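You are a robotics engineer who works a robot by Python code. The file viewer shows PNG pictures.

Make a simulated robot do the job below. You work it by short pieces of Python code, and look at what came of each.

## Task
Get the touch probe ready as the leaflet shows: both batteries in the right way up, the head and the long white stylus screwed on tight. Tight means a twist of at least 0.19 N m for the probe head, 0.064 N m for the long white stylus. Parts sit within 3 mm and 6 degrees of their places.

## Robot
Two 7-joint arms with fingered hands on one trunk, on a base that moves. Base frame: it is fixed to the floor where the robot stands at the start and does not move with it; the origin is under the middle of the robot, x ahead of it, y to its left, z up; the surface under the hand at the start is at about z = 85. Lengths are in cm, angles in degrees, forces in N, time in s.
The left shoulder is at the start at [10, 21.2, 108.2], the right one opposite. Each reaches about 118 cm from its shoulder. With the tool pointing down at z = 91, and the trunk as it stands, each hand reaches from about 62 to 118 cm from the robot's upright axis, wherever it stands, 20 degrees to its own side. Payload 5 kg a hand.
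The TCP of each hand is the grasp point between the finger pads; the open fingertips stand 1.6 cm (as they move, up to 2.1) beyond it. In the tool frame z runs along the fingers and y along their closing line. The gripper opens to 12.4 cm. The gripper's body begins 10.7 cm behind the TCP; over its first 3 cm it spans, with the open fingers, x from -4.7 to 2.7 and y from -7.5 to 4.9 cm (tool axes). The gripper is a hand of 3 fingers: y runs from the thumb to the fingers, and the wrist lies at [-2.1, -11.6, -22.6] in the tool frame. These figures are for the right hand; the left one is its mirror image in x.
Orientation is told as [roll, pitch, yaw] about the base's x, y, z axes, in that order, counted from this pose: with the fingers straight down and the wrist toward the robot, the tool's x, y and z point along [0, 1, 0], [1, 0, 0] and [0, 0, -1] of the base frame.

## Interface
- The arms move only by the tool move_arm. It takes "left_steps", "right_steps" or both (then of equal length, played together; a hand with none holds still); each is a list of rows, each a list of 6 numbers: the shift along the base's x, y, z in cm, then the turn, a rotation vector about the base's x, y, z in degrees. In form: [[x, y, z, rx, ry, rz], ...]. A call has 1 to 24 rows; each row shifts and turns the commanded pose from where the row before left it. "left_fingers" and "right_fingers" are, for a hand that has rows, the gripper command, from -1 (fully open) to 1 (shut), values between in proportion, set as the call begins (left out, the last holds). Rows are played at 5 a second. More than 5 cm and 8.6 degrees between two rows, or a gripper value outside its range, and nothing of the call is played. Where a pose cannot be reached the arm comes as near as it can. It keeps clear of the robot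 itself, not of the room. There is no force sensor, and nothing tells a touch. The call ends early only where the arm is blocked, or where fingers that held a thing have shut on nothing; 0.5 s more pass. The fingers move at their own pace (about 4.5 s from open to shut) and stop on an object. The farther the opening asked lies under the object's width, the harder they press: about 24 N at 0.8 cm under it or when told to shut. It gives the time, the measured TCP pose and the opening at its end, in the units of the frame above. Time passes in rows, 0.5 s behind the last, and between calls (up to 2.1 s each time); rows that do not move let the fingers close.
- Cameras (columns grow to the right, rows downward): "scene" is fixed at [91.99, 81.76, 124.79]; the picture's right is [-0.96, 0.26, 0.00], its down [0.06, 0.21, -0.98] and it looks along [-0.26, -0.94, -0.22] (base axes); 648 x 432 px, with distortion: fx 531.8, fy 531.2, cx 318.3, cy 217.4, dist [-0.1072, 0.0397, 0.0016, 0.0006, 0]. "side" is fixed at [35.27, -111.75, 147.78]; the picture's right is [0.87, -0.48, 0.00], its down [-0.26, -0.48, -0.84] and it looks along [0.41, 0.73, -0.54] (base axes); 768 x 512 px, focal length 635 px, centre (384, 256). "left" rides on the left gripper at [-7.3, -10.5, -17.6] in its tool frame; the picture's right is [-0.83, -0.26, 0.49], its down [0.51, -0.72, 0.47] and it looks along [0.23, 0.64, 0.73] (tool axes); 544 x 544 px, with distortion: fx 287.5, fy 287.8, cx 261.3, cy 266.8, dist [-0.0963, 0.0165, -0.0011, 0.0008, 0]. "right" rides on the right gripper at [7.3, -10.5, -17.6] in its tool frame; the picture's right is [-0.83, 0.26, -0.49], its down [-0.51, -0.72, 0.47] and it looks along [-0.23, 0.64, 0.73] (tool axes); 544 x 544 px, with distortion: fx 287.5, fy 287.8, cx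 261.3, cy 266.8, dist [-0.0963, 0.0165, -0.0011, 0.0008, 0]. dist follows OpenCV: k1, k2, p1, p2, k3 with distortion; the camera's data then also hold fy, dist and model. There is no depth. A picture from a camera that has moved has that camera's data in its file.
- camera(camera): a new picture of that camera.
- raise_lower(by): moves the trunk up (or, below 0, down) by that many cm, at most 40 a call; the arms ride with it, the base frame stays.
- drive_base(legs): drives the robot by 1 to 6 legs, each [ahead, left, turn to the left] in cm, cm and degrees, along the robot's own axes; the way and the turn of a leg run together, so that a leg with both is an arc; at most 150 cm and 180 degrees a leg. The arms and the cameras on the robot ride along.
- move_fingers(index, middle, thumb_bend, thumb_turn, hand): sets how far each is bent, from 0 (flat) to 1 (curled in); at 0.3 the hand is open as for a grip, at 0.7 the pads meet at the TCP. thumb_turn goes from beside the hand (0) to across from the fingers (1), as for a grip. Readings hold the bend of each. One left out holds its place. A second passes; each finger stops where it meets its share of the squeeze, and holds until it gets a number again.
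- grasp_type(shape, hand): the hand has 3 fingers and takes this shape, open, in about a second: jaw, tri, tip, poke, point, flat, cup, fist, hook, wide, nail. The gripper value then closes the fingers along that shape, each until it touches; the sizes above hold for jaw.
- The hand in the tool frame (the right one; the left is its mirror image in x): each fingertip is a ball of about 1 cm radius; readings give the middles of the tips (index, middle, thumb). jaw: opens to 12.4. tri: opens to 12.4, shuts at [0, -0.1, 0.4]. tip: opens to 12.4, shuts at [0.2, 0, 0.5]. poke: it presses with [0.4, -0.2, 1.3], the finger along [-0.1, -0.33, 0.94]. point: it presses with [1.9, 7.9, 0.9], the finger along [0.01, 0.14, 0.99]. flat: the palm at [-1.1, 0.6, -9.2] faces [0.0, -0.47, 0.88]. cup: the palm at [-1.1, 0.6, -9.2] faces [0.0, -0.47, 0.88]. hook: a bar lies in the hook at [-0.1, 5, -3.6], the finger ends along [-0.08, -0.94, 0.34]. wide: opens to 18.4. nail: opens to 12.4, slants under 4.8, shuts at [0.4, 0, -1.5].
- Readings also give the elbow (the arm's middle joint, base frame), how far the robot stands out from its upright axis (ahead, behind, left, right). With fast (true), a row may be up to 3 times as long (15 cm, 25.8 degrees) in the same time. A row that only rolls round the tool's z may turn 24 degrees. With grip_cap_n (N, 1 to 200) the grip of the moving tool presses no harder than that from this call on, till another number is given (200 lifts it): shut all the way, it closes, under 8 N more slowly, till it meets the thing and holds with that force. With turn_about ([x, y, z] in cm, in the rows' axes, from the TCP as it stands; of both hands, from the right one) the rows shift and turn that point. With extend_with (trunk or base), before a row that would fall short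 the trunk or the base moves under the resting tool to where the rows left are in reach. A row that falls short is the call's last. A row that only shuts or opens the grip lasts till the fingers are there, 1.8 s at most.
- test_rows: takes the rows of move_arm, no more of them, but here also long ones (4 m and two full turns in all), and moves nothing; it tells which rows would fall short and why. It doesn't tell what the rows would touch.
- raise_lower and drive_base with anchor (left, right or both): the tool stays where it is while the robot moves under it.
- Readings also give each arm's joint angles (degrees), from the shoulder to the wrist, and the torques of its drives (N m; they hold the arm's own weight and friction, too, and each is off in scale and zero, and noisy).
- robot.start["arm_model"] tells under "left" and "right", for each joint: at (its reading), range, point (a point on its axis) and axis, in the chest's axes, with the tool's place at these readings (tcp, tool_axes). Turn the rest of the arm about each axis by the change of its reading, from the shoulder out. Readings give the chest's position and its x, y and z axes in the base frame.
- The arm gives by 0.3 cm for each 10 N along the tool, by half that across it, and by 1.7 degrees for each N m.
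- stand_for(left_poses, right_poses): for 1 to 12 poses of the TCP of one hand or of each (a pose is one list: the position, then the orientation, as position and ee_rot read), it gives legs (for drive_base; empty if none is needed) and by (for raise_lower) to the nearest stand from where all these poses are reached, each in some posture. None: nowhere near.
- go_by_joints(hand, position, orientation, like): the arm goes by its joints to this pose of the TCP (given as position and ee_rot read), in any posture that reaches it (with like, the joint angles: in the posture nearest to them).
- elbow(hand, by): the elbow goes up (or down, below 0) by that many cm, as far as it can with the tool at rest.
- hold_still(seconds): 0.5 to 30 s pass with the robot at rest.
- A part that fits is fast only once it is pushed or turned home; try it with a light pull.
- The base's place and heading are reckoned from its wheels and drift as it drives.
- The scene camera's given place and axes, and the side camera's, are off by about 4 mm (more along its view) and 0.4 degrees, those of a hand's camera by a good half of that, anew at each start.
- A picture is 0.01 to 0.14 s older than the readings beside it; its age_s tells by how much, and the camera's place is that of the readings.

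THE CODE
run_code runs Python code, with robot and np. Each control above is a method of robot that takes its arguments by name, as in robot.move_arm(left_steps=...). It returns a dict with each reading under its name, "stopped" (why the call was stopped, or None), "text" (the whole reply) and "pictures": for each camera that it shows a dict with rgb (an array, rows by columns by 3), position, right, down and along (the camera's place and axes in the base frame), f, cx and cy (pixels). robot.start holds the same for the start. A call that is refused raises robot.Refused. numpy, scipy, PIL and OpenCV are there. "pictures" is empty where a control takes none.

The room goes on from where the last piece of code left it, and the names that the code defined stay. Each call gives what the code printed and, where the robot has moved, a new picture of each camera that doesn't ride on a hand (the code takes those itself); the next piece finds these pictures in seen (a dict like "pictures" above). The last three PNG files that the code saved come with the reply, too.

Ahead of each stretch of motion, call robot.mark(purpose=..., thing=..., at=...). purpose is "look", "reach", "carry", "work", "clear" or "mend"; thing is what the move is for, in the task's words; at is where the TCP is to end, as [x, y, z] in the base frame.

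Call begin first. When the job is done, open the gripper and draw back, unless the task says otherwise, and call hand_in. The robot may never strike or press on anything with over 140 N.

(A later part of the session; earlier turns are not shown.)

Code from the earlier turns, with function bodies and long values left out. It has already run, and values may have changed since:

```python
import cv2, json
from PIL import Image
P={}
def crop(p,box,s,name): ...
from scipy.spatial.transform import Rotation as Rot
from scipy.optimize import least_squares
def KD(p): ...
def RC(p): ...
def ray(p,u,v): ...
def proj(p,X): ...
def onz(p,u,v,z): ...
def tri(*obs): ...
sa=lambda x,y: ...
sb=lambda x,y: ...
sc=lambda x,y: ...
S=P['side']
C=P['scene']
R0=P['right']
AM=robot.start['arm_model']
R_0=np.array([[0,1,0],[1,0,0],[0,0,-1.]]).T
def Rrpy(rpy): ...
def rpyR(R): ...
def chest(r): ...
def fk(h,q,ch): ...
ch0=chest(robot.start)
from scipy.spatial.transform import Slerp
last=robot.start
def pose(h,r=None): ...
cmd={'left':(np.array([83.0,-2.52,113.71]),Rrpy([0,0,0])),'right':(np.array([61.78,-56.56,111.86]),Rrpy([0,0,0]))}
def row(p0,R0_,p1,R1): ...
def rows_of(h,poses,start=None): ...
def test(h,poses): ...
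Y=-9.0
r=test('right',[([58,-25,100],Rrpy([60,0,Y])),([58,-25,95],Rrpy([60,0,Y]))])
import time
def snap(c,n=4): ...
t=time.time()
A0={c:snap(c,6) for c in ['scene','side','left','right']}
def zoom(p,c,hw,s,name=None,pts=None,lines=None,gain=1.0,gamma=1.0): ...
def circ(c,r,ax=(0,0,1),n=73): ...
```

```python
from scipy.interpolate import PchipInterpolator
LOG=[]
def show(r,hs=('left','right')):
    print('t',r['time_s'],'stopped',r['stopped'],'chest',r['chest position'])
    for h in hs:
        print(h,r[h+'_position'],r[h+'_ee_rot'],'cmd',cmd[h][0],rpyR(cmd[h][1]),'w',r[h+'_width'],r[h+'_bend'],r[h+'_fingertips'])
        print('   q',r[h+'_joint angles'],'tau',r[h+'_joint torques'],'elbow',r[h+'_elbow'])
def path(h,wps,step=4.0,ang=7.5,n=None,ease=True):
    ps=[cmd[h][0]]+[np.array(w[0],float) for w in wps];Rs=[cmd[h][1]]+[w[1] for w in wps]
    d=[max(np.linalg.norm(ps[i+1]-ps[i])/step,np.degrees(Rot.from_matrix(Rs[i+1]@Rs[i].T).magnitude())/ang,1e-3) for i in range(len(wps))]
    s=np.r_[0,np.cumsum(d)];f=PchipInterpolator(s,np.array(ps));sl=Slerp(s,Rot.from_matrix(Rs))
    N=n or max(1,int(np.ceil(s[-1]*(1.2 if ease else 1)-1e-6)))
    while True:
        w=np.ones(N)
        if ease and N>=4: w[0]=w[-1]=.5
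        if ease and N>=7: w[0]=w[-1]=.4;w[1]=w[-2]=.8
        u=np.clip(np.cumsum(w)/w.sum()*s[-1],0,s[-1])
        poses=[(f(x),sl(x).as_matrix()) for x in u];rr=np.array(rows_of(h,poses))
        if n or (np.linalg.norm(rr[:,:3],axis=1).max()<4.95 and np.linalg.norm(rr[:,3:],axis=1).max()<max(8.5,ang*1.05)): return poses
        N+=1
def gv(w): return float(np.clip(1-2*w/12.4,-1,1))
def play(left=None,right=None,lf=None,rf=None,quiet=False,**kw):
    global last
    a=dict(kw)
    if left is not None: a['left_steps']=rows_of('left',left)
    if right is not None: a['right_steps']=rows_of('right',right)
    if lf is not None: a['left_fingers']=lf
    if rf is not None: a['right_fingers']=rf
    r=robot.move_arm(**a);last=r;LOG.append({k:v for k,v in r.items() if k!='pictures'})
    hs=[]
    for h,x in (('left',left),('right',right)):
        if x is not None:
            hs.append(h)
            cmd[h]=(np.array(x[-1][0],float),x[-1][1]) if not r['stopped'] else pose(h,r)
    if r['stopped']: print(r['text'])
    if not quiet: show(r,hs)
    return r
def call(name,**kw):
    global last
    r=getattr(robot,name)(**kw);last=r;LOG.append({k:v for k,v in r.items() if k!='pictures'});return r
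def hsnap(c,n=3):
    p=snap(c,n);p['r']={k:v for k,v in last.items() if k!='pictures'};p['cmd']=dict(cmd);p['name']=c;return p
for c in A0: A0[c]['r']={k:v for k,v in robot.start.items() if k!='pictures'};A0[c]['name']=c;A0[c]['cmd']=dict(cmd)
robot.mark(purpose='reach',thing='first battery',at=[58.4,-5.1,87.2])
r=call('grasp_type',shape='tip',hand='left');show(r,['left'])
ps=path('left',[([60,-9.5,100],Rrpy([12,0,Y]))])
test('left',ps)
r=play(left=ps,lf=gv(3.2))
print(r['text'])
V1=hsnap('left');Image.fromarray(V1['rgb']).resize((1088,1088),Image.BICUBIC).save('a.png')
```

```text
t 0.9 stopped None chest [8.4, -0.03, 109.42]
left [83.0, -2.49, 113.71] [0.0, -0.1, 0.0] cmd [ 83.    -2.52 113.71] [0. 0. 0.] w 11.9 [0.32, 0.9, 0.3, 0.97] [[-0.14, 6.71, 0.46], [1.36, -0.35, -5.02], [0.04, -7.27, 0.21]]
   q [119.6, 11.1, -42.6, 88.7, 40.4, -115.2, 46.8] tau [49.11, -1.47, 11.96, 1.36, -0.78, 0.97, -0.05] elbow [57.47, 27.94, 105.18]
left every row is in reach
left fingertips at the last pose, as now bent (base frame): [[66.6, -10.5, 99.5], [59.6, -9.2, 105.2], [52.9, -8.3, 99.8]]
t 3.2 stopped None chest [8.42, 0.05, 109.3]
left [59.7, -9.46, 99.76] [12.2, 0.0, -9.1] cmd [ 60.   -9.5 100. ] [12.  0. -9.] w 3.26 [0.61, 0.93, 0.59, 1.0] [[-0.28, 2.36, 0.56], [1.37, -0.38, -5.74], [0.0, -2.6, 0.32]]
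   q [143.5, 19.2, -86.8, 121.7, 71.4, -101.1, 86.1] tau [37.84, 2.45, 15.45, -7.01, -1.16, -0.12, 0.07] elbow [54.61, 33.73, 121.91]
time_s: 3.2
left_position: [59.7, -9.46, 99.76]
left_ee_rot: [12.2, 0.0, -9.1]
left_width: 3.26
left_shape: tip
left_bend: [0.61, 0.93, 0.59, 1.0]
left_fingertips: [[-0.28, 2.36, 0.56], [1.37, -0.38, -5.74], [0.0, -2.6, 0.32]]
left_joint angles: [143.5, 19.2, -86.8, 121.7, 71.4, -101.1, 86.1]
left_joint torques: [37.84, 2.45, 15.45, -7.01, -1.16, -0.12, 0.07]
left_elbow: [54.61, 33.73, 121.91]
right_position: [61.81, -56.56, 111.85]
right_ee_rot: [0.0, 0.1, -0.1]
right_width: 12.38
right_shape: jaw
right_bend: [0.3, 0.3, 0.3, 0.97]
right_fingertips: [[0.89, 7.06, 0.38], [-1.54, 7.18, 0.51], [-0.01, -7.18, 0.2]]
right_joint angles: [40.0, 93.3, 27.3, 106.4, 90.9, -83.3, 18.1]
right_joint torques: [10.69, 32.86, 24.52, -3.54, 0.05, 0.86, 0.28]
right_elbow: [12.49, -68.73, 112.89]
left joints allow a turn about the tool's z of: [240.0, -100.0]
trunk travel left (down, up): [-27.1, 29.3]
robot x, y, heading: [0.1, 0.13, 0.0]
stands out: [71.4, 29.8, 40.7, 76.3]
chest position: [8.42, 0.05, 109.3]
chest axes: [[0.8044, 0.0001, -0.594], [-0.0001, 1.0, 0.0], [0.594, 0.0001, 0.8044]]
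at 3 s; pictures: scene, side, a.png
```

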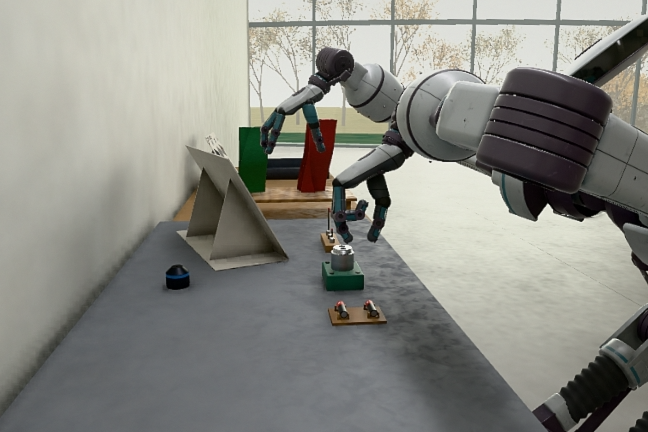

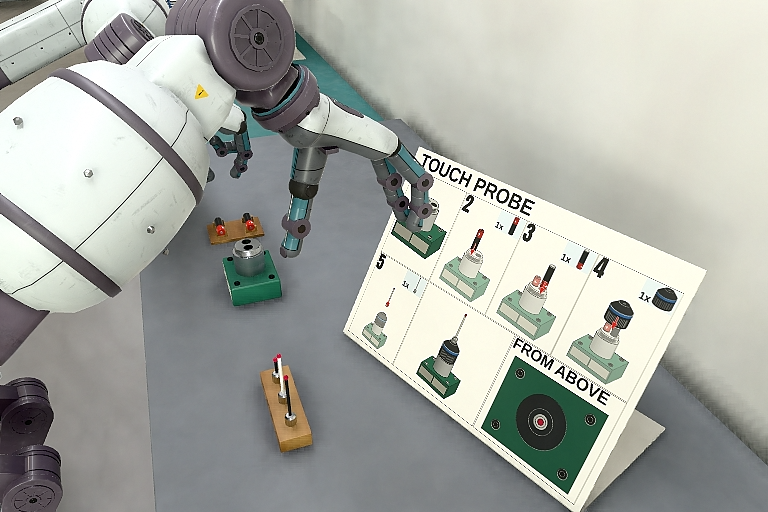

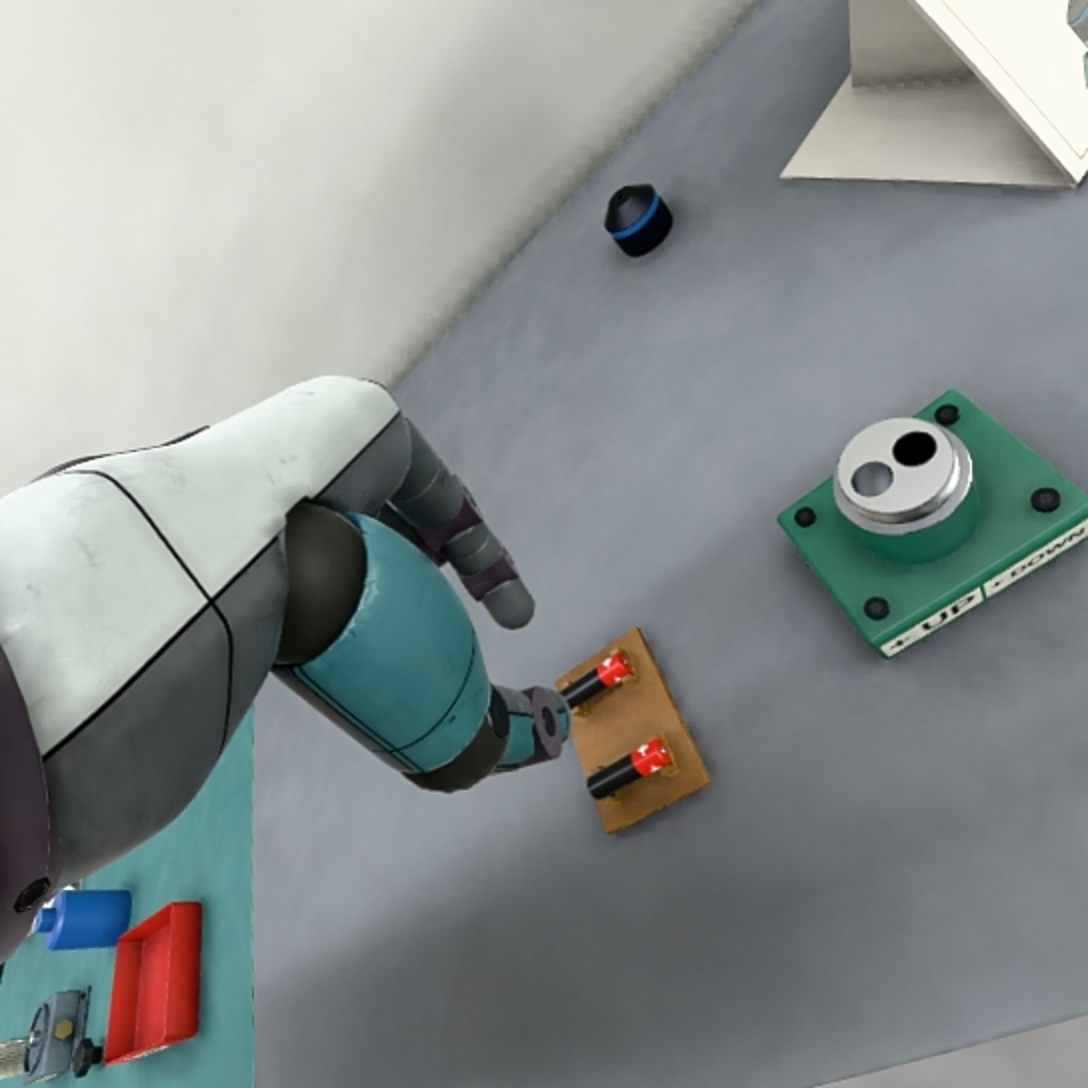

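```python
CT={}
for h in ['left','right']:
    p,R=pose(h,robot.start);CT[h]=(R.T@(A0[h]['position']-p),RC(A0[h])@R);print(CT[h][0],'\n',np.round(CT[h][1],4).tolist())
def toolof(pic):
    h=pic['name'];R=RC(pic).T@CT[h][1];return pic['position']-R@CT[h][0],R
def ptool(pic):
    p,R=toolof(pic);print('tool',p,rpyR(R))
ptool(V1)
V1=hsnap('left');ptool(V1)
F1={c:hsnap(c,2) for c in ['scene','side']}
_=zoom(V1,(465,262),(80,72),7,'a.png')
_=zoom(V1,(316,365),(48,56),10,'b.png')
_=zoom(V1,(320,110),(25,25),16,'c.png',gamma=.6)
```

```text
[ -7.44 -10.49 -17.5 ] 
 [[-0.83, -0.264, 0.4913], [0.5075, -0.723, 0.4688], [0.2314, 0.6384, 0.7341]]
[  7.26 -10.49 -17.59] 
 [[-0.8295, 0.2623, -0.4931], [-0.5084, -0.72, 0.4723], [-0.2311, 0.6425, 0.7306]]
tool [59.89 -9.37 99.84] [12.22 -0.21 -9.11]
tool [59.89 -9.37 99.84] [12.22 -0.21 -9.11]
a.png origin 385 190 scale 7
b.png origin 268 309 scale 10
c.png origin 295 85 scale 16
at 3 s; pictures: a.png, b.png, c.png
```

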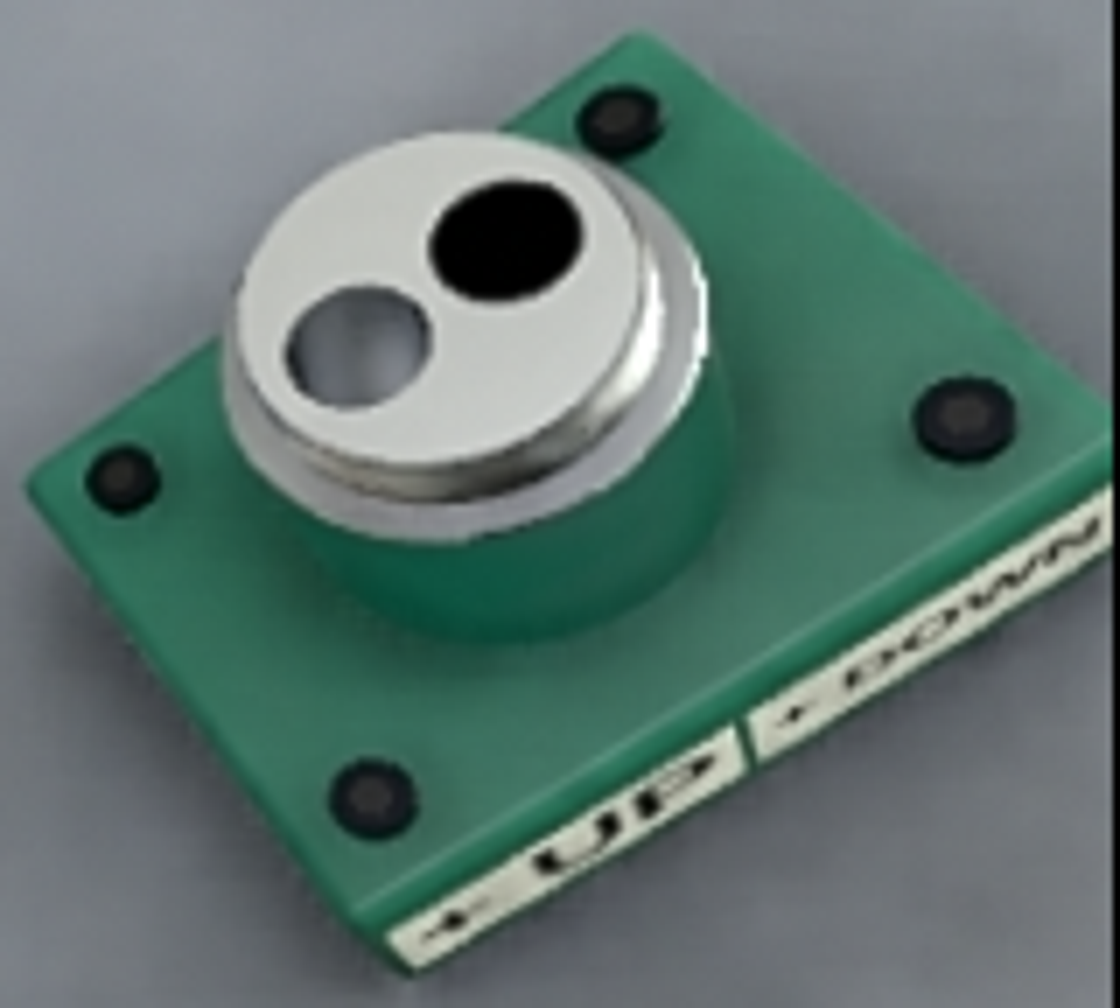

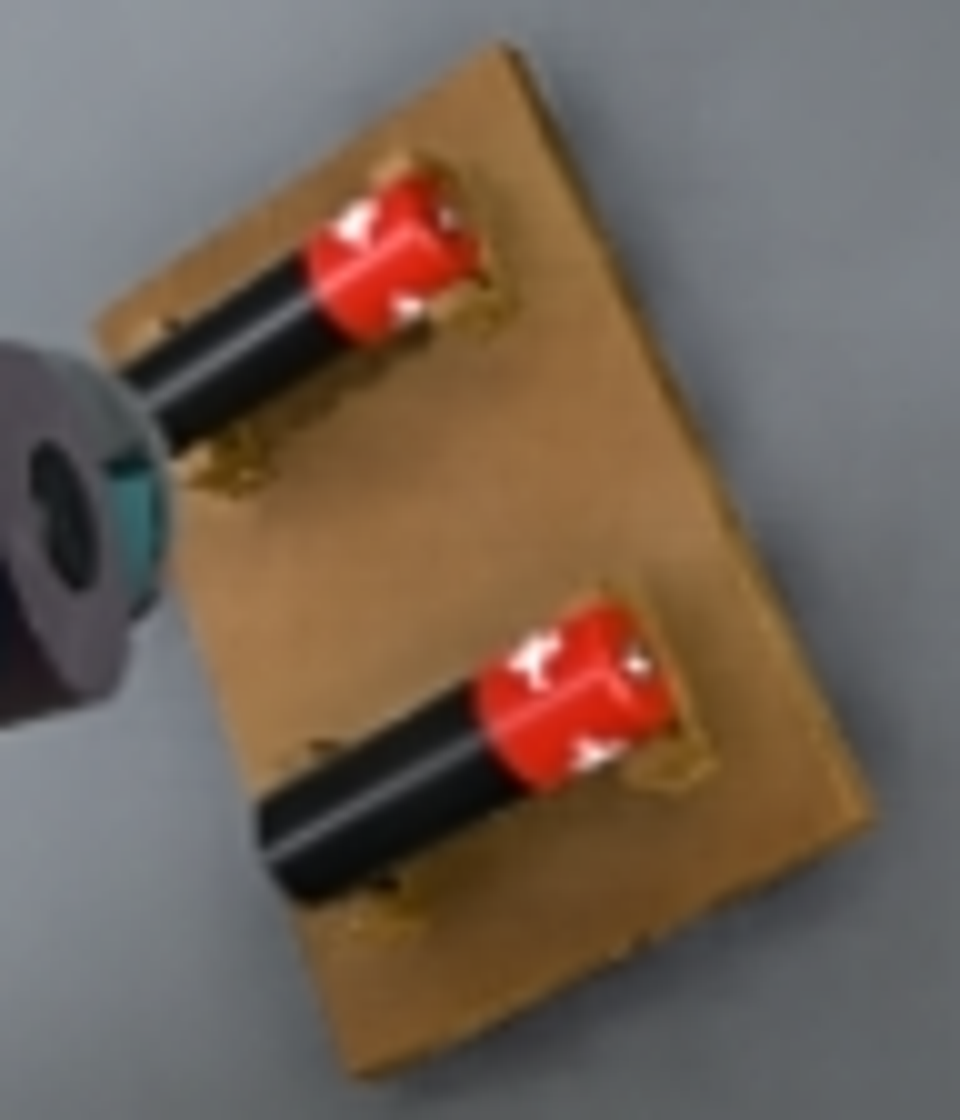

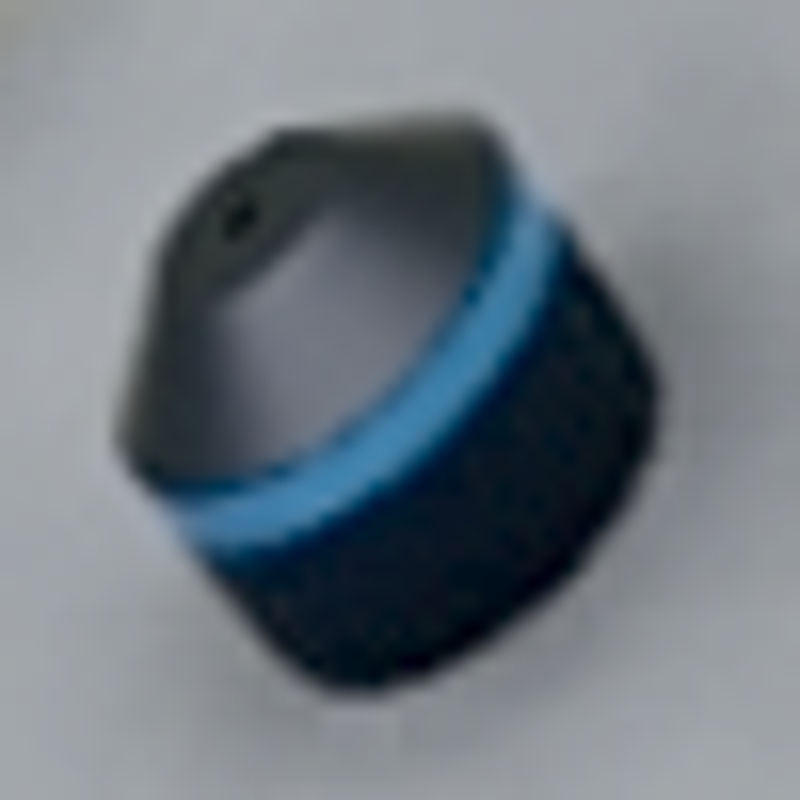

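```python
def orth(M):
    U,_,V=np.linalg.svd(np.array(M,float));return U@V
Mr=orth([[-0.83,0.2625,-0.492],[-0.508,-0.7215,0.4705],[-0.2312,0.6405,0.7324]])
Ml=orth([[-0.83,-0.2625,0.492],[0.508,-0.7215,0.4705],[0.2312,0.6405,0.7324]])
CT={'left':(np.array([-7.3,-10.5,-17.6]),Ml),'right':(np.array([7.3,-10.5,-17.6]),Mr)}
ptool(A0['left']);ptool(A0['right']);ptool(V1)
p,R,_,_=fk('left',last['left_joint angles'],chest(last));print('fk',p,rpyR(R))
def Z(x0,y0,s): return lambda x,y:(x0+(x+.5)/s-.5,y0+(y+.5)/s-.5)
_=zoom(A0['side'],(252,272),(36,38),14,'a.png',gamma=.8)
_=zoom(A0['scene'],(338,250),(30,46),13,'b.png',gamma=.7)
_=zoom(A0['side'],(286,402),(32,54),11,'c.png')
```

```text
tool [ 82.97  -2.64 113.58] [-0.01  0.06  0.01]
tool [ 61.83 -56.61 111.89] [-0.02 -0.04 -0.06]
tool [59.83 -9.47 99.68] [12.21 -0.06 -9.06]
fk [59.69 -9.44 99.73] [12.25  0.04 -9.19]
a.png origin 216 234 scale 14
b.png origin 308 204 scale 13
c.png origin 254 348 scale 11
at 3 s; pictures: a.png, b.png, c.png
```

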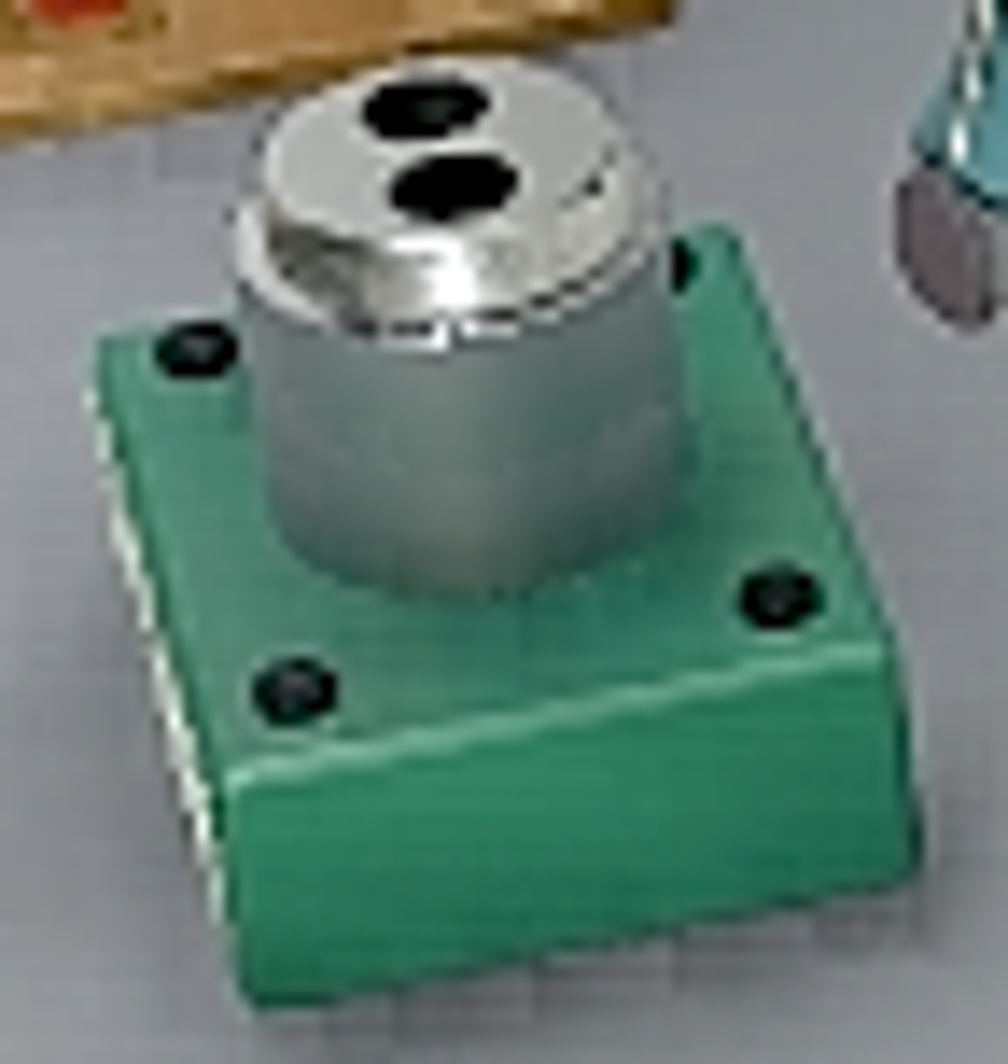

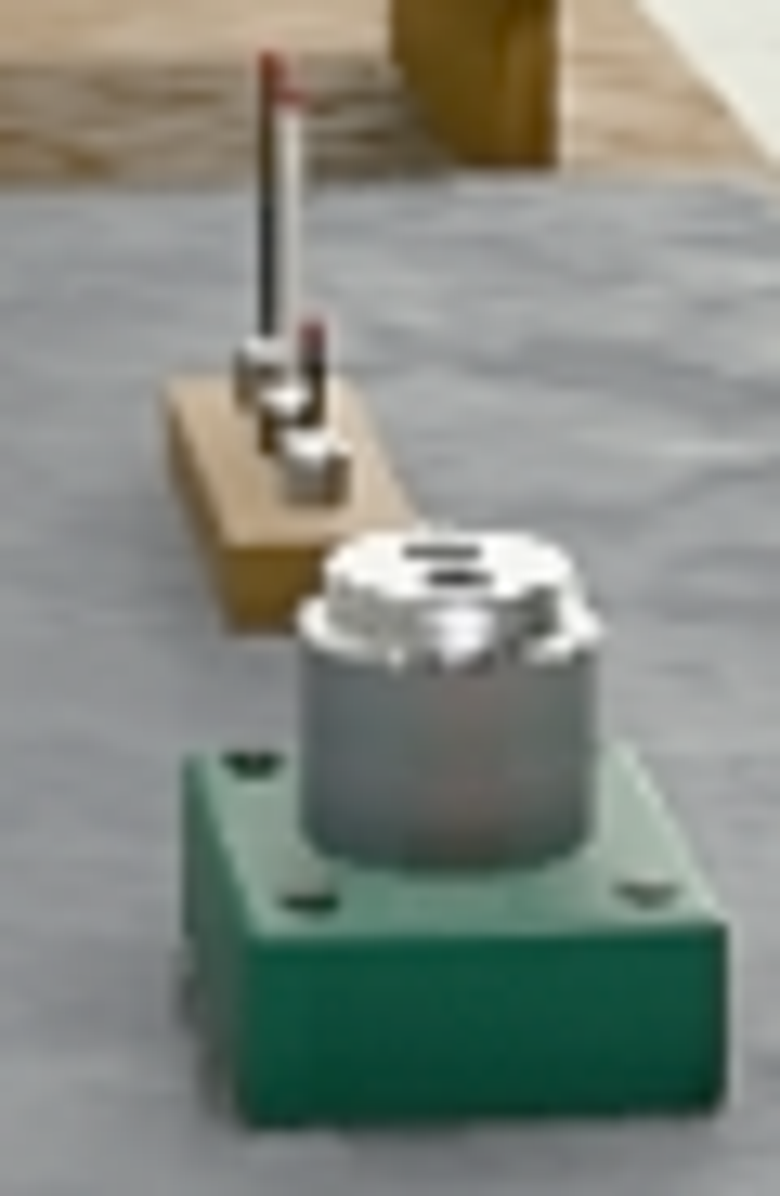

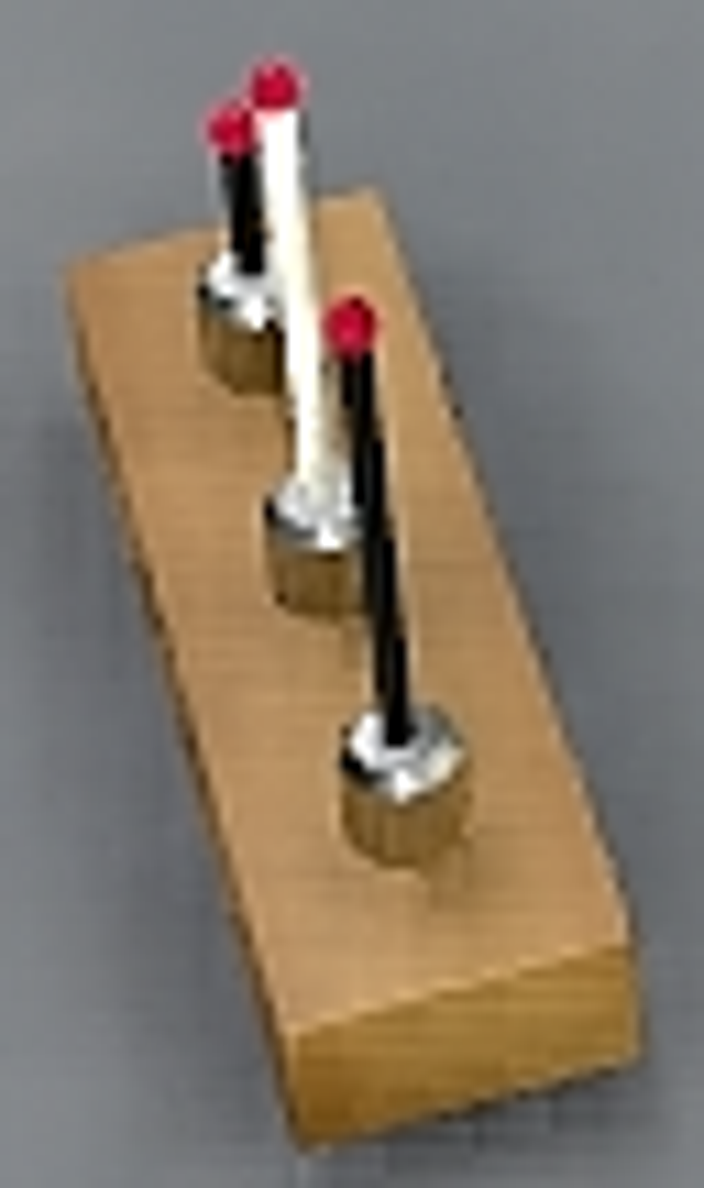

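```python
def toolread(pic,h=None):
    h=h or pic['name'];r=pic['r'];p,R=pose(h,r)
    p2,R2,_,_=fk(h,r[h+'_joint angles'],chest(r))
    return .75*p+.25*p2,orth(.5*R+.5*R2)
VIEWS={'scene':A0['scene'],'side':A0['side'],'L0':A0['left'],'R0':A0['right'],'V1':V1}
OBS={}
def ob(v,z,sig=.35,**kw):
    for k,xy in kw.items(): OBS[(v,k)]=(np.array(z(*xy)),sig)
ob('side',Z(216,234,14),.2,hA=(426,108),hB=(453,186),sNL=(196,349),sNR=(295,692),sFR=(780,598))
ob('scene',Z(308,204,13),.3,hA=(458,578),hB=(443,552),sNL=(646,891),sFL=(311,899),sFR=(252,762))
ob('scene',Z(308,204,13),.4,tK=(271,62),tW=(290,97),tS=(313,328))
ob('scene',Z(308,204,13),.6,kFR=(163,383),kFL=(222,547))
ob('side',Z(254,348,11),.25,tK=(351,323),tW=(275,86),tS=(232,128))
ob('side',Z(254,348,11),.5,kFR=(634,942),kFL=(376,187),kNL=(64,268),kNR=(288,1036))
ob('R0',Z(65,390,9),.25,tK=(915,631),tW=(629,451),tS=(317,271))
ob('R0',Z(65,390,9),.5,kFR=(1014,555),kFL=(254,48),kNL=(44,317),kNR=(856,839))
ob('V1',Z(385,190,7),.25,hA=(358,347),hB=(506,240),sNL=(373,798),sNR=(964,418),sFR=(619,121),sFL=(123,479))
ob('side',Z(202,207,16),.5,bNL=(76,292),bFL=(890,155),bFR=(1000,425),bNR=(143,578))
ob('side',Z(202,207,16),.3,pN=(312,408),pF=(781,326))
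ob('scene',Z(322,292,16),.5,bNL=(1041,463),bFL=(165,503),bFR=(102,262),bNR=(910,228))
ob('V1',Z(268,309,10),.6,bNL=(352,1078),bFL=(88,322),bFR=(503,40),bNR=(868,818))
ob('V1',Z(268,309,10),.4,pN=(642,661),pF=(450,216))
ob('L0',Z(400,480,10),.5,bFL=(103,267),bFR=(708,175))
ob('V1',Z(295,85,16),.25,head=(238,214))
ob('L0',Z(440,190,10),.25,head=(441,331))
ob('R0',Z(100,100,5),.4,head=(183,282))
ob('scene',lambda x,y:(x,y),.8,head=(176.5,266))
ob('R0',Z(100,100,5),.6,lTL=(403,30),lBL=(32,1074))
ob('side',Z(330,130,3),.6,lTL=(267,50),lBL=(38,605))
SAMEZ=[['hA','hB'],['sNL','sNR','sFL','sFR'],['bNL','bNR','bFL','bFR'],['kNL','kNR','kFL','kFR'],['pN','pF']]
CAL={k:np.zeros(6) for k in ['scene','side','left','right']};DV={};LM={}
def corrected(pic,cal=None,dv=None):
    cal=cal or CAL;n=pic['name'];c=cal[n];q=dict(pic)
    dR=Rot.from_rotvec(c[3:],degrees=True).as_matrix()
    if n in('scene','side'):
        M=dR@RC(pic);q['position']=pic['position']+c[:3]
    else:
        if '_tool' not in pic: pic['_tool']=toolread(pic)
        p,R=pic['_tool']
        if dv is not None: p=p+dv[:3];R=Rot.from_rotvec(dv[3:],degrees=True).as_matrix()@R
        M=dR@CT[n][1]@R.T;q['position']=p+R@(CT[n][0]+c[:3]);q['tool']=(p,R)
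    q['right'],q['down'],q['along']=M;return q
def BA(verbose=True):
    names=sorted({k for v,k in OBS});hv=[v for v in VIEWS if VIEWS[v]['name'] in('left','right')]
    for k in names:
        if k not in LM: LM[k]=tri(*[(corrected(VIEWS[v]),*OBS[(v,kk)][0]) for v,kk in OBS if kk==k])[0]
    ck=list(CAL)
    x0=np.concatenate([CAL[k] for k in ck]+[DV.get(v,np.zeros(6)) for v in hv]+[LM[k] for k in names])
    byv={v:[k for vv,k in OBS if vv==v] for v in VIEWS}
    def un(x):
        cal={k:x[6*i:6*i+6] for i,k in enumerate(ck)};o=24
        dv={v:x[o+6*i:o+6*i+6] for i,v in enumerate(hv)};o+=6*len(hv)
        return cal,dv,{k:x[o+3*i:o+3*i+3] for i,k in enumerate(names)}
    def res(x,rep=False):
        cal,dv,lm=un(x);out=[]
        for v,ks in byv.items():
            if not ks: continue
            q=corrected(VIEWS[v],cal,dv.get(v));e=proj(q,np.array([lm[k] for k in ks]))-np.array([OBS[(v,k)][0] for k in ks])
            if rep: print(v,'rms %.2f'%np.sqrt((e**2).mean()),{k:np.round(ee,1).tolist() for k,ee in zip(ks,e) if np.abs(ee).max()>.7},dv.get(v,''))
            out.append((e/np.array([OBS[(v,k)][1] for k in ks])[:,None]).ravel())
        for k in ck: out.append(cal[k]/(np.r_[[.4]*3,[.35]*3] if k in('scene','side') else np.r_[[.18]*3,[.2]*3]))
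        for v in hv: out.append(dv[v]/np.r_[[.04]*3,[.06]*3])
        for g in SAMEZ:
            z=np.array([lm[k][2] for k in g if k in lm]);out.append((z-z.mean())/.01)
        return np.concatenate(out)
    s=least_squares(res,x0,loss='soft_l1',f_scale=2.,diff_step=None,x_scale=1.)
    cal,dv,lm=un(s.x);CAL.update(cal);DV.update(dv);LM.update(lm)
    sd=un(np.sqrt(np.diag(np.linalg.inv(s.jac.T@s.jac))))
    if verbose:
        res(s.x,True)
        for k in ck: print(k,CAL[k],'+-',sd[0][k])
        for k in names: print(k,LM[k],'+-',sd[2][k])
def cv(v): return corrected(VIEWS[v],None,DV.get(v))
BA()
```

```text
scene rms 0.17 {} 
side rms 0.13 {} 
L0 rms 0.14 {} [-0.01  0.01 -0.01  0.02  0.01 -0.01]
R0 rms 0.12 {} [-0.    0.01  0.    0.01 -0.01 -0.01]
V1 rms 0.10 {} [ 0.   -0.01  0.01 -0.02 -0.01 -0.  ]
scene [ 0.27  0.38 -0.21  0.05  0.41  0.12] +- [0.31 0.31 0.32 0.15 0.13 0.2 ]
side [ 0.13 -0.07 -0.21 -0.05 -0.12  0.14] +- [0.23 0.31 0.28 0.14 0.12 0.17]
left [-0.09  0.   -0.04 -0.08 -0.03 -0.07] +- [0.15 0.13 0.14 0.13 0.14 0.12]
right [ 0.12 -0.03 -0.1  -0.08  0.03 -0.14] +- [0.16 0.14 0.14 0.16 0.16 0.16]
bFL [67.16 -2.64 85.27] +- [0.15 0.15 0.16]
bFR [66.03 -9.52 85.27] +- [0.15 0.15 0.16]
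bNL [57.33 -1.11 85.27] +- [0.15 0.17 0.16]
bNR [56.19 -8.02 85.27] +- [0.15 0.16 0.16]
hA [ 58.82 -23.12  92.9 ] +- [0.14 0.14 0.15]
hB [ 58.54 -24.95  92.9 ] +- [0.14 0.14 0.15]
head [ 94.01 -31.01  89.25] +- [0.17 0.17 0.17]
kFL [ 55.96 -47.51  86.67] +- [0.15 0.17 0.2 ]
kFR [ 53.85 -60.4   86.67] +- [0.16 0.18 0.2 ]
kNL [ 51.98 -46.96  86.67] +- [0.15 0.17 0.2 ]
kNR [ 49.93 -59.78  86.67] +- [0.16 0.18 0.2 ]
lBL [ 66.4  -43.15  85.32] +- [0.18 0.19 0.27]
lTL [ 81.14 -39.83 111.31] +- [0.26 0.2  0.2 ]
pF [64.01 -8.16 86.49] +- [0.16 0.16 0.18]
pN [58.53 -7.27 86.49] +- [0.15 0.16 0.18]
sFL [ 62.05 -20.74  88.36] +- [0.14 0.15 0.16]
sFR [ 60.85 -28.26  88.36] +- [0.14 0.15 0.16]
sNL [ 56.52 -19.83  88.36] +- [0.14 0.14 0.16]
sNR [ 55.31 -27.36  88.36] +- [0.14 0.15 0.16]
tK [ 52.27 -57.57  94.45] +- [0.14 0.16 0.18]
tS [ 53.54 -49.71  90.49] +- [0.14 0.16 0.19]
tW [ 52.89 -53.67  94.52] +- [0.14 0.16 0.18]
at 3 s; pictures: none, as the robot has not moved
```

```python
Y=-9.1
U=np.array([np.cos(np.radians(Y)),np.sin(np.radians(Y)),0]);Vv=np.array([-U[1],U[0],0]);UP=np.array([0,0,1.])
G=np.array([-0.15,-0.1,0.47])
bN=np.array([58.93,-4.86,86.5])
Rg=Rrpy([35,0,Y]);pg=bN-0.3*Vv-Rg@G
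ps=path('left',[(pg+2.8*UP-1.0*Vv,Rg)],step=3,ang=6)
r=play(left=ps+[ps[-1]],lf=gv(2.9))
V2=hsnap('left');F2={c:hsnap(c,2) for c in ['scene','side']}
def tips(h,r=None):
    r=r or last;p,R=pose(h,r);return p+np.array(r[h+'_fingertips'])@R.T
print(tips('left'))
_=zoom(corrected(V2),(272,272),272,2,'a.png',pts=np.r_[np.array([LM[k] for k in LM if k[0] in 'bphs']),tips('left')])
_=zoom(corrected(V2),(280,360),(80,80),7,'b.png')
_=zoom(corrected(F2['scene']),(360,290),(50,40),11,'c.png',pts=tips('left'))
```

```text
t 4.9 stopped None chest [8.33, -0.04, 109.36]
left [58.73, -6.28, 89.68] [35.0, 0.2, -9.0] cmd [58.8  -6.3  89.77] [35.   0.  -9.1] w 2.77 [0.6, 0.93, 0.61, 1.0] [[-0.27, 2.37, 0.55], [1.37, -0.38, -5.74], [0.04, -2.62, 0.36]]
   q [148.5, 8.5, -106.6, 121.8, 69.8, -104.8, 88.7] tau [37.41, 4.42, 13.59, -6.86, -1.19, -0.85, 0.07] elbow [54.55, 24.8, 125.08]
[[61.08 -6.56 89.07]
 [58.03 -8.37 95.17]
 [56.18 -5.63 89.42]]
a.png origin 0 0 scale 2
b.png origin 200 280 scale 7
c.png origin 310 250 scale 11
at 5 s; pictures: scene, side, a.png, b.png, c.png
```

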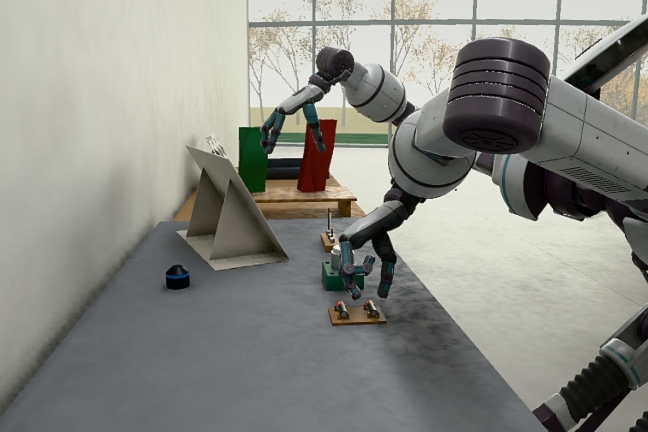

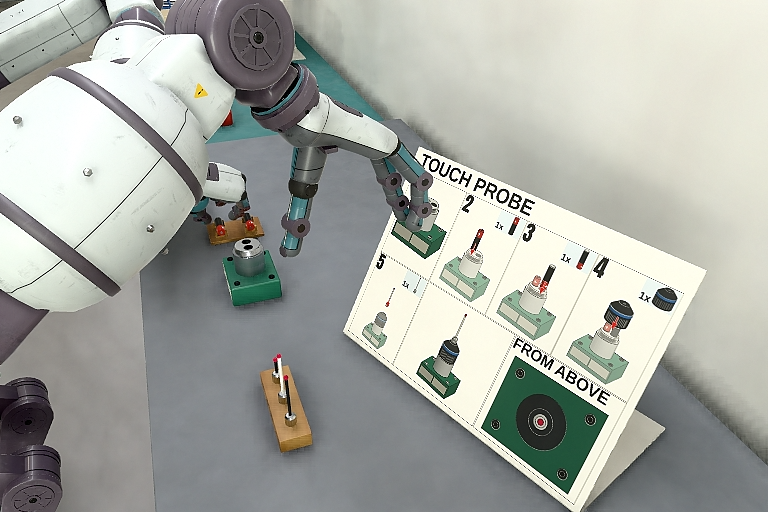

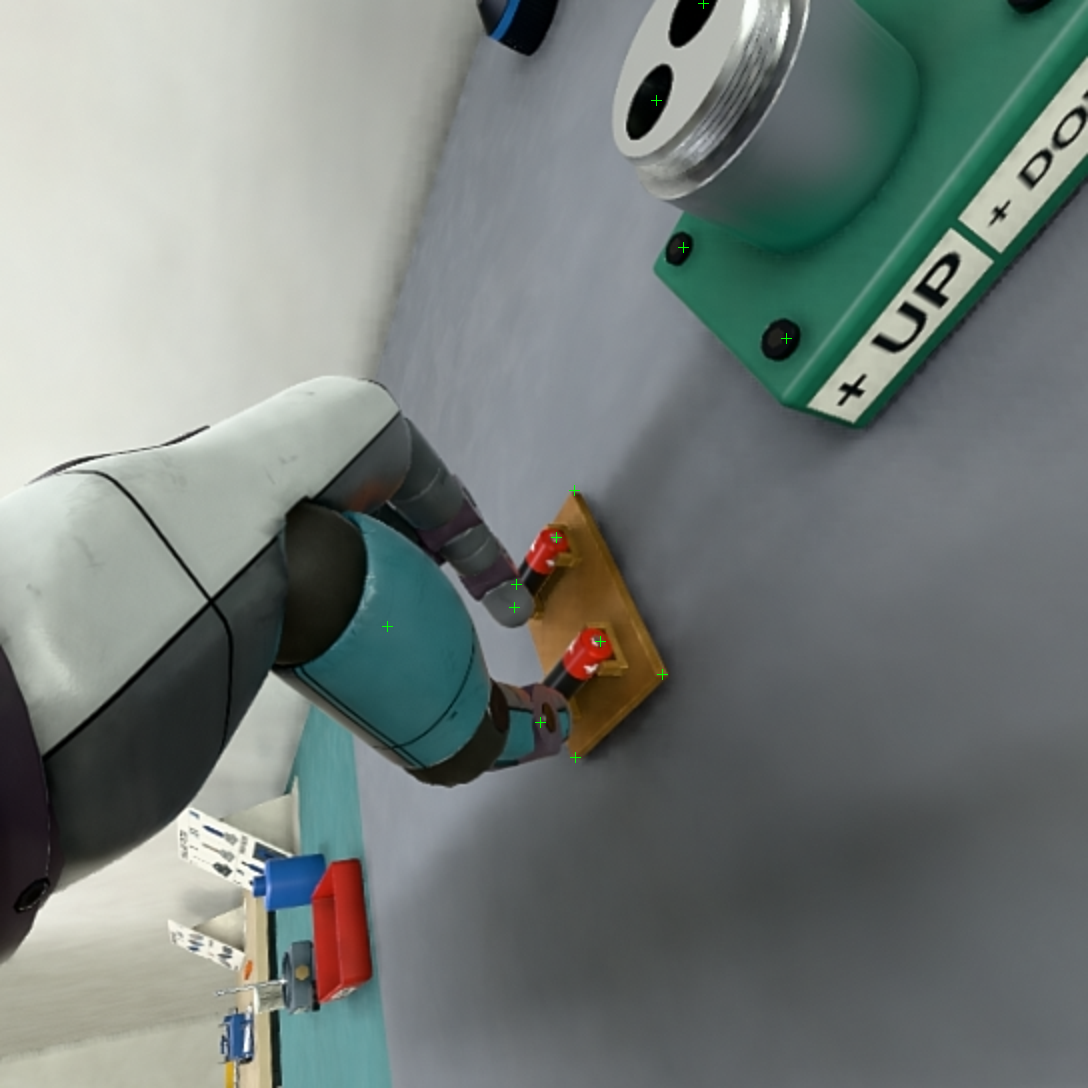

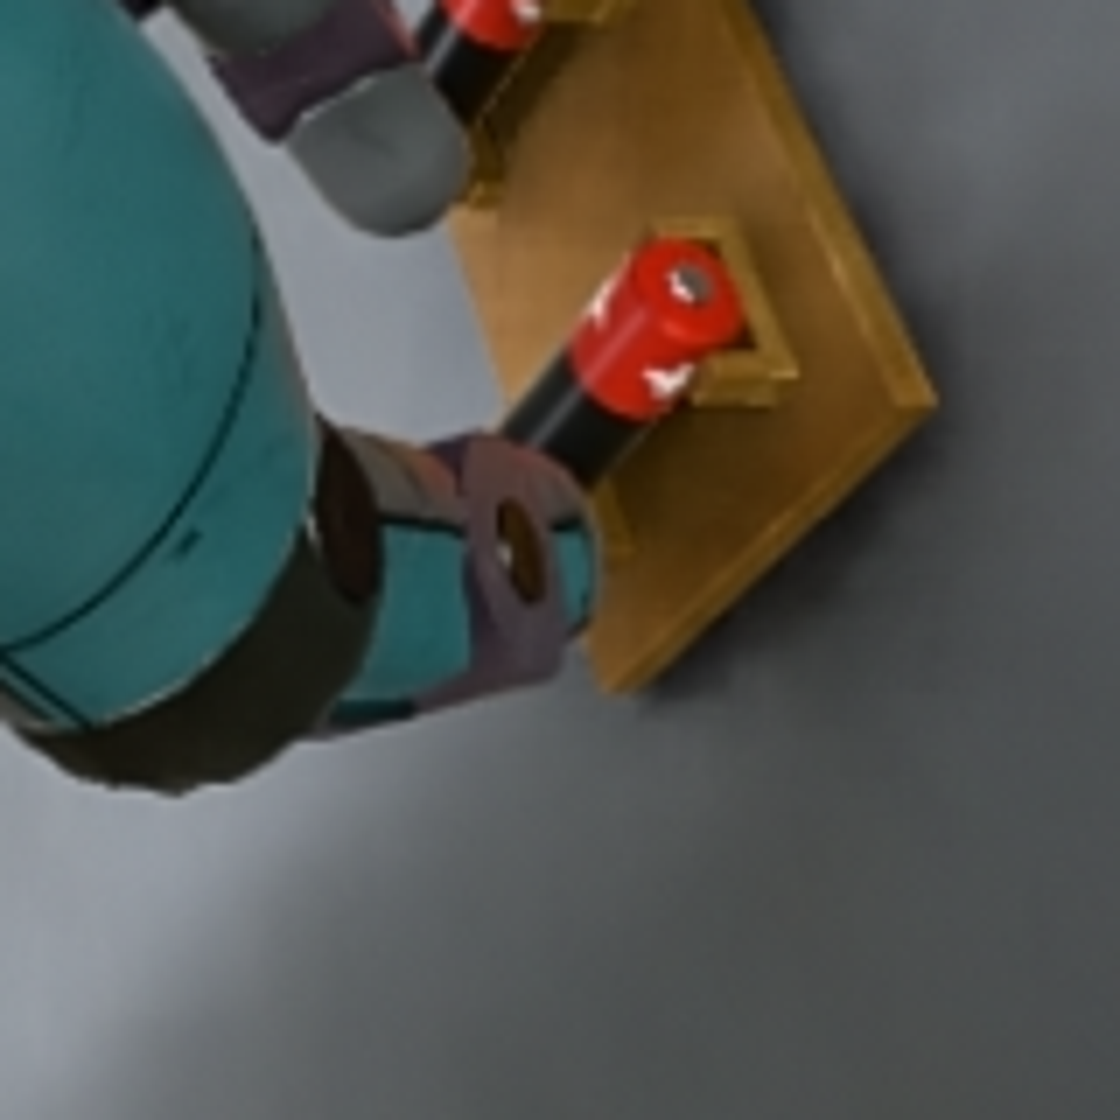

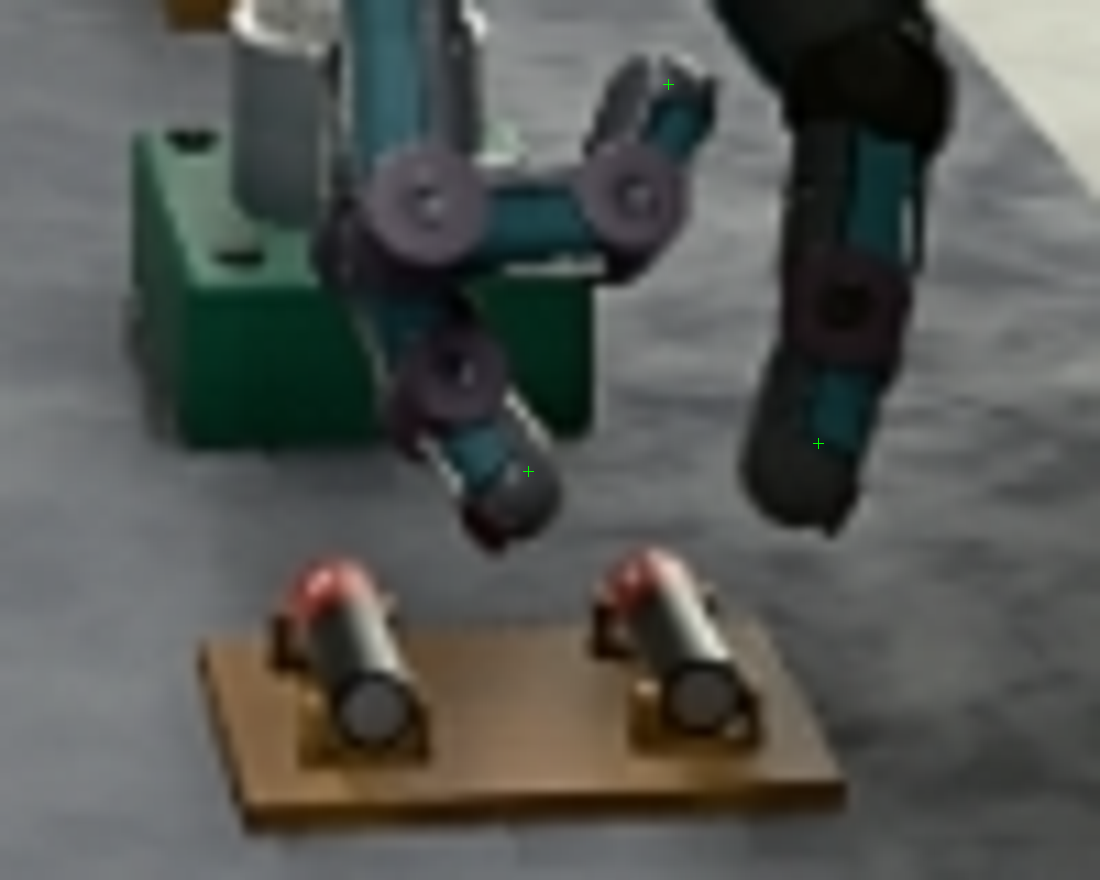

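```python
from scipy.ndimage import map_coordinates,gaussian_filter1d
def samp(p,uv):
    return np.stack([map_coordinates(p['f32'][...,c],[uv[...,1],uv[...,0]],order=1,mode='nearest') for c in range(3)],-1)
def edges(p,curve,rng=3.,sign=0,w=None):
    uv=proj(p,curve);t=np.gradient(uv,axis=0);t/=np.linalg.norm(t,axis=1)[:,None]+1e-9;n=np.c_[t[:,1],-t[:,0]]
    if ((uv-uv.mean(0))*n).sum()<0: n=-n
    s=np.arange(-rng-2,rng+2.01,.1);I=samp(p,uv[:,None]+s[None,:,None]*n[:,None])
    g=gaussian_filter1d(I,6,axis=1,order=1)*10
    if w is not None: m=g@np.array(w,float)
    elif sign: m=sign*g.mean(-1)
    else: m=np.linalg.norm(g,axis=-1)/1.7
    m=m*(np.abs(s)<=rng)[None];k=m.argmax(1)
    return uv+s[k][:,None]*n,m.max(1),n
def fitcirc(p,c,r,rng=3.,sign=1,free_r=True,w=None,thr=6):
    c=np.array(c,float)
    for it in range(3):
        e,m,n=edges(p,circ(c,r)[:-1],rng if it==0 else min(rng,1.5),sign,w)
        H,W=p['rgb'].shape[:2];ok=(m>thr)&(e[:,0]>1)&(e[:,0]<W-2)&(e[:,1]>1)&(e[:,1]<H-2)
        f=lambda x:((proj(p,circ([x[0],x[1],c[2]],x[2] if free_r else r)[:-1])-e)*n).sum(1)[ok]
        s=least_squares(f,[c[0],c[1],r],loss='cauchy',f_scale=.3);c[:2]=s.x[:2]
        if free_r: r=s.x[2]
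    return c,r,float(np.median(np.abs(s.fun))),int(ok.sum())
def addc(v,k,r,rng=4,sig=.2,sign=1):
    p=cv(v);c,r,e,n=fitcirc(p,LM[k],r,rng,sign);uv=proj(p,c)[0];print(v,k,c,'r %.3f e %.2f n %d'%(r,e,n),uv,OBS.get((v,k),[None])[0]);OBS[(v,k)]=(uv,sig)
VIEWS['V2']=V2
for k in ['hA','hB']: addc('V1',k,.77,2)
for k in ['sNL','sNR','sFL','sFR']: addc('V1',k,.5,2,.3)
addc('V2','hA',.77,5,.3);addc('V2','sNL',.5,4,.4);addc('V2','sFL',.5,4,.4)
ob('V2',Z(200,280,7),.3,pN=(691,283))
ob('V2',Z(200,280,7),.6,bNR=(896,404),bNL=(603,690))
BA()
_=zoom(cv('V2'),(380,105),(110,105),5,'a.png',lines=[circ(LM['hA'],.77),circ(LM['hB'],.77),circ((LM['hA']+LM['hB'])/2,2.1),circ(LM['sNL'],.5)])
_=zoom(corrected(F2['scene']),(360,290),(50,40),11,'b.png',pts=tips('left'))
_=zoom(corrected(F2['side']),(230,210),(50,40),11,'c.png',pts=tips('left'))
```

```text
V1 hA [ 58.83 -23.12  92.9 ] r 0.758 e 0.10 n 72 [435.53 239.06] [435.71 239.14]
V1 hB [ 58.54 -24.94  92.9 ] r 0.743 e 0.09 n 72 [456.66 223.93] [456.86 223.86]
V1 sNL [ 56.51 -19.82  88.36] r 0.518 e 0.11 n 72 [437.83 303.84] [437.86 303.57]
V1 sNR [ 55.29 -27.35  88.36] r 0.524 e 0.19 n 72 [522.41 249.55] [522.29 249.29]
V1 sFL [ 62.05 -20.73  88.36] r 0.522 e 0.20 n 72 [402.09 258.1 ] [402.14 258.  ]
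V1 sFR [ 60.83 -28.24  88.36] r 0.534 e 0.20 n 72 [473.06 207.11] [473.   206.86]
V2 hA [ 59.12 -23.07  92.9 ] r 0.762 e 0.10 n 72 [323.73  50.83] None
V2 sNL [ 56.66 -19.74  88.36] r 0.554 e 0.46 n 72 [389.74 169.56] None
V2 sFL [ 62.09 -20.64  88.36] r 0.498 e 0.20 n 63 [340.11 124.5 ] None
scene rms 0.19 {} 
side rms 0.15 {} 
L0 rms 0.13 {} [-0.01  0.   -0.01  0.02  0.02 -0.01]
R0 rms 0.11 {} [-0.    0.01  0.01  0.01 -0.01 -0.  ]
V1 rms 0.19 {} [ 0.03  0.    0.02 -0.01 -0.01  0.  ]
V2 rms 0.34 {'bNR': [0.9, -0.2]} [-0.02 -0.01 -0.01  0.   -0.02  0.  ]
scene [ 0.28  0.27 -0.08  0.08  0.39  0.14] +- [0.31 0.28 0.31 0.14 0.13 0.2 ]
side [ 0.12 -0.01 -0.13 -0.06 -0.14  0.14] +- [0.23 0.29 0.27 0.13 0.12 0.17]
left [-0.17 -0.01 -0.09 -0.04  0.11 -0.07] +- [0.12 0.13 0.11 0.12 0.13 0.11]
right [ 0.14 -0.04 -0.17 -0.12  0.04 -0.15] +- [0.16 0.14 0.14 0.15 0.16 0.16]
bFL [67.17 -2.65 85.41] +- [0.15 0.12 0.12]
bFR [66.05 -9.52 85.41] +- [0.15 0.12 0.12]
bNL [57.35 -1.14 85.41] +- [0.14 0.13 0.12]
bNR [56.23 -7.96 85.41] +- [0.14 0.13 0.12]
hA [ 58.84 -23.11  93.03] +- [0.13 0.12 0.12]
hB [ 58.55 -24.93  93.03] +- [0.13 0.13 0.12]
head [ 94.01 -30.95  89.36] +- [0.17 0.16 0.14]
kFL [ 55.97 -47.46  86.77] +- [0.15 0.16 0.17]
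kFR [ 53.86 -60.34  86.77] +- [0.16 0.17 0.17]
kNL [ 52.   -46.92  86.77] +- [0.15 0.16 0.17]
kNR [ 49.95 -59.72  86.77] +- [0.15 0.17 0.17]
lBL [ 66.41 -43.1   85.41] +- [0.17 0.19 0.24]
lTL [ 81.15 -39.78 111.4 ] +- [0.25 0.19 0.19]
pF [64.02 -8.16 86.61] +- [0.15 0.12 0.13]
pN [58.55 -7.3  86.61] +- [0.14 0.12 0.13]
sFL [ 62.03 -20.72  88.46] +- [0.14 0.12 0.12]
sFR [ 60.87 -28.22  88.46] +- [0.14 0.13 0.12]
sNL [ 56.54 -19.82  88.46] +- [0.13 0.12 0.12]
sNR [ 55.32 -27.34  88.46] +- [0.13 0.13 0.12]
tK [ 52.28 -57.52  94.55] +- [0.14 0.16 0.16]
tS [ 53.55 -49.66  90.59] +- [0.14 0.15 0.16]
tW [ 52.9  -53.62  94.62] +- [0.14 0.15 0.16]
a.png origin 270 0 scale 5
b.png origin 310 250 scale 11
c.png origin 180 170 scale 11
at 5 s; pictures: a.png, b.png, c.png
```

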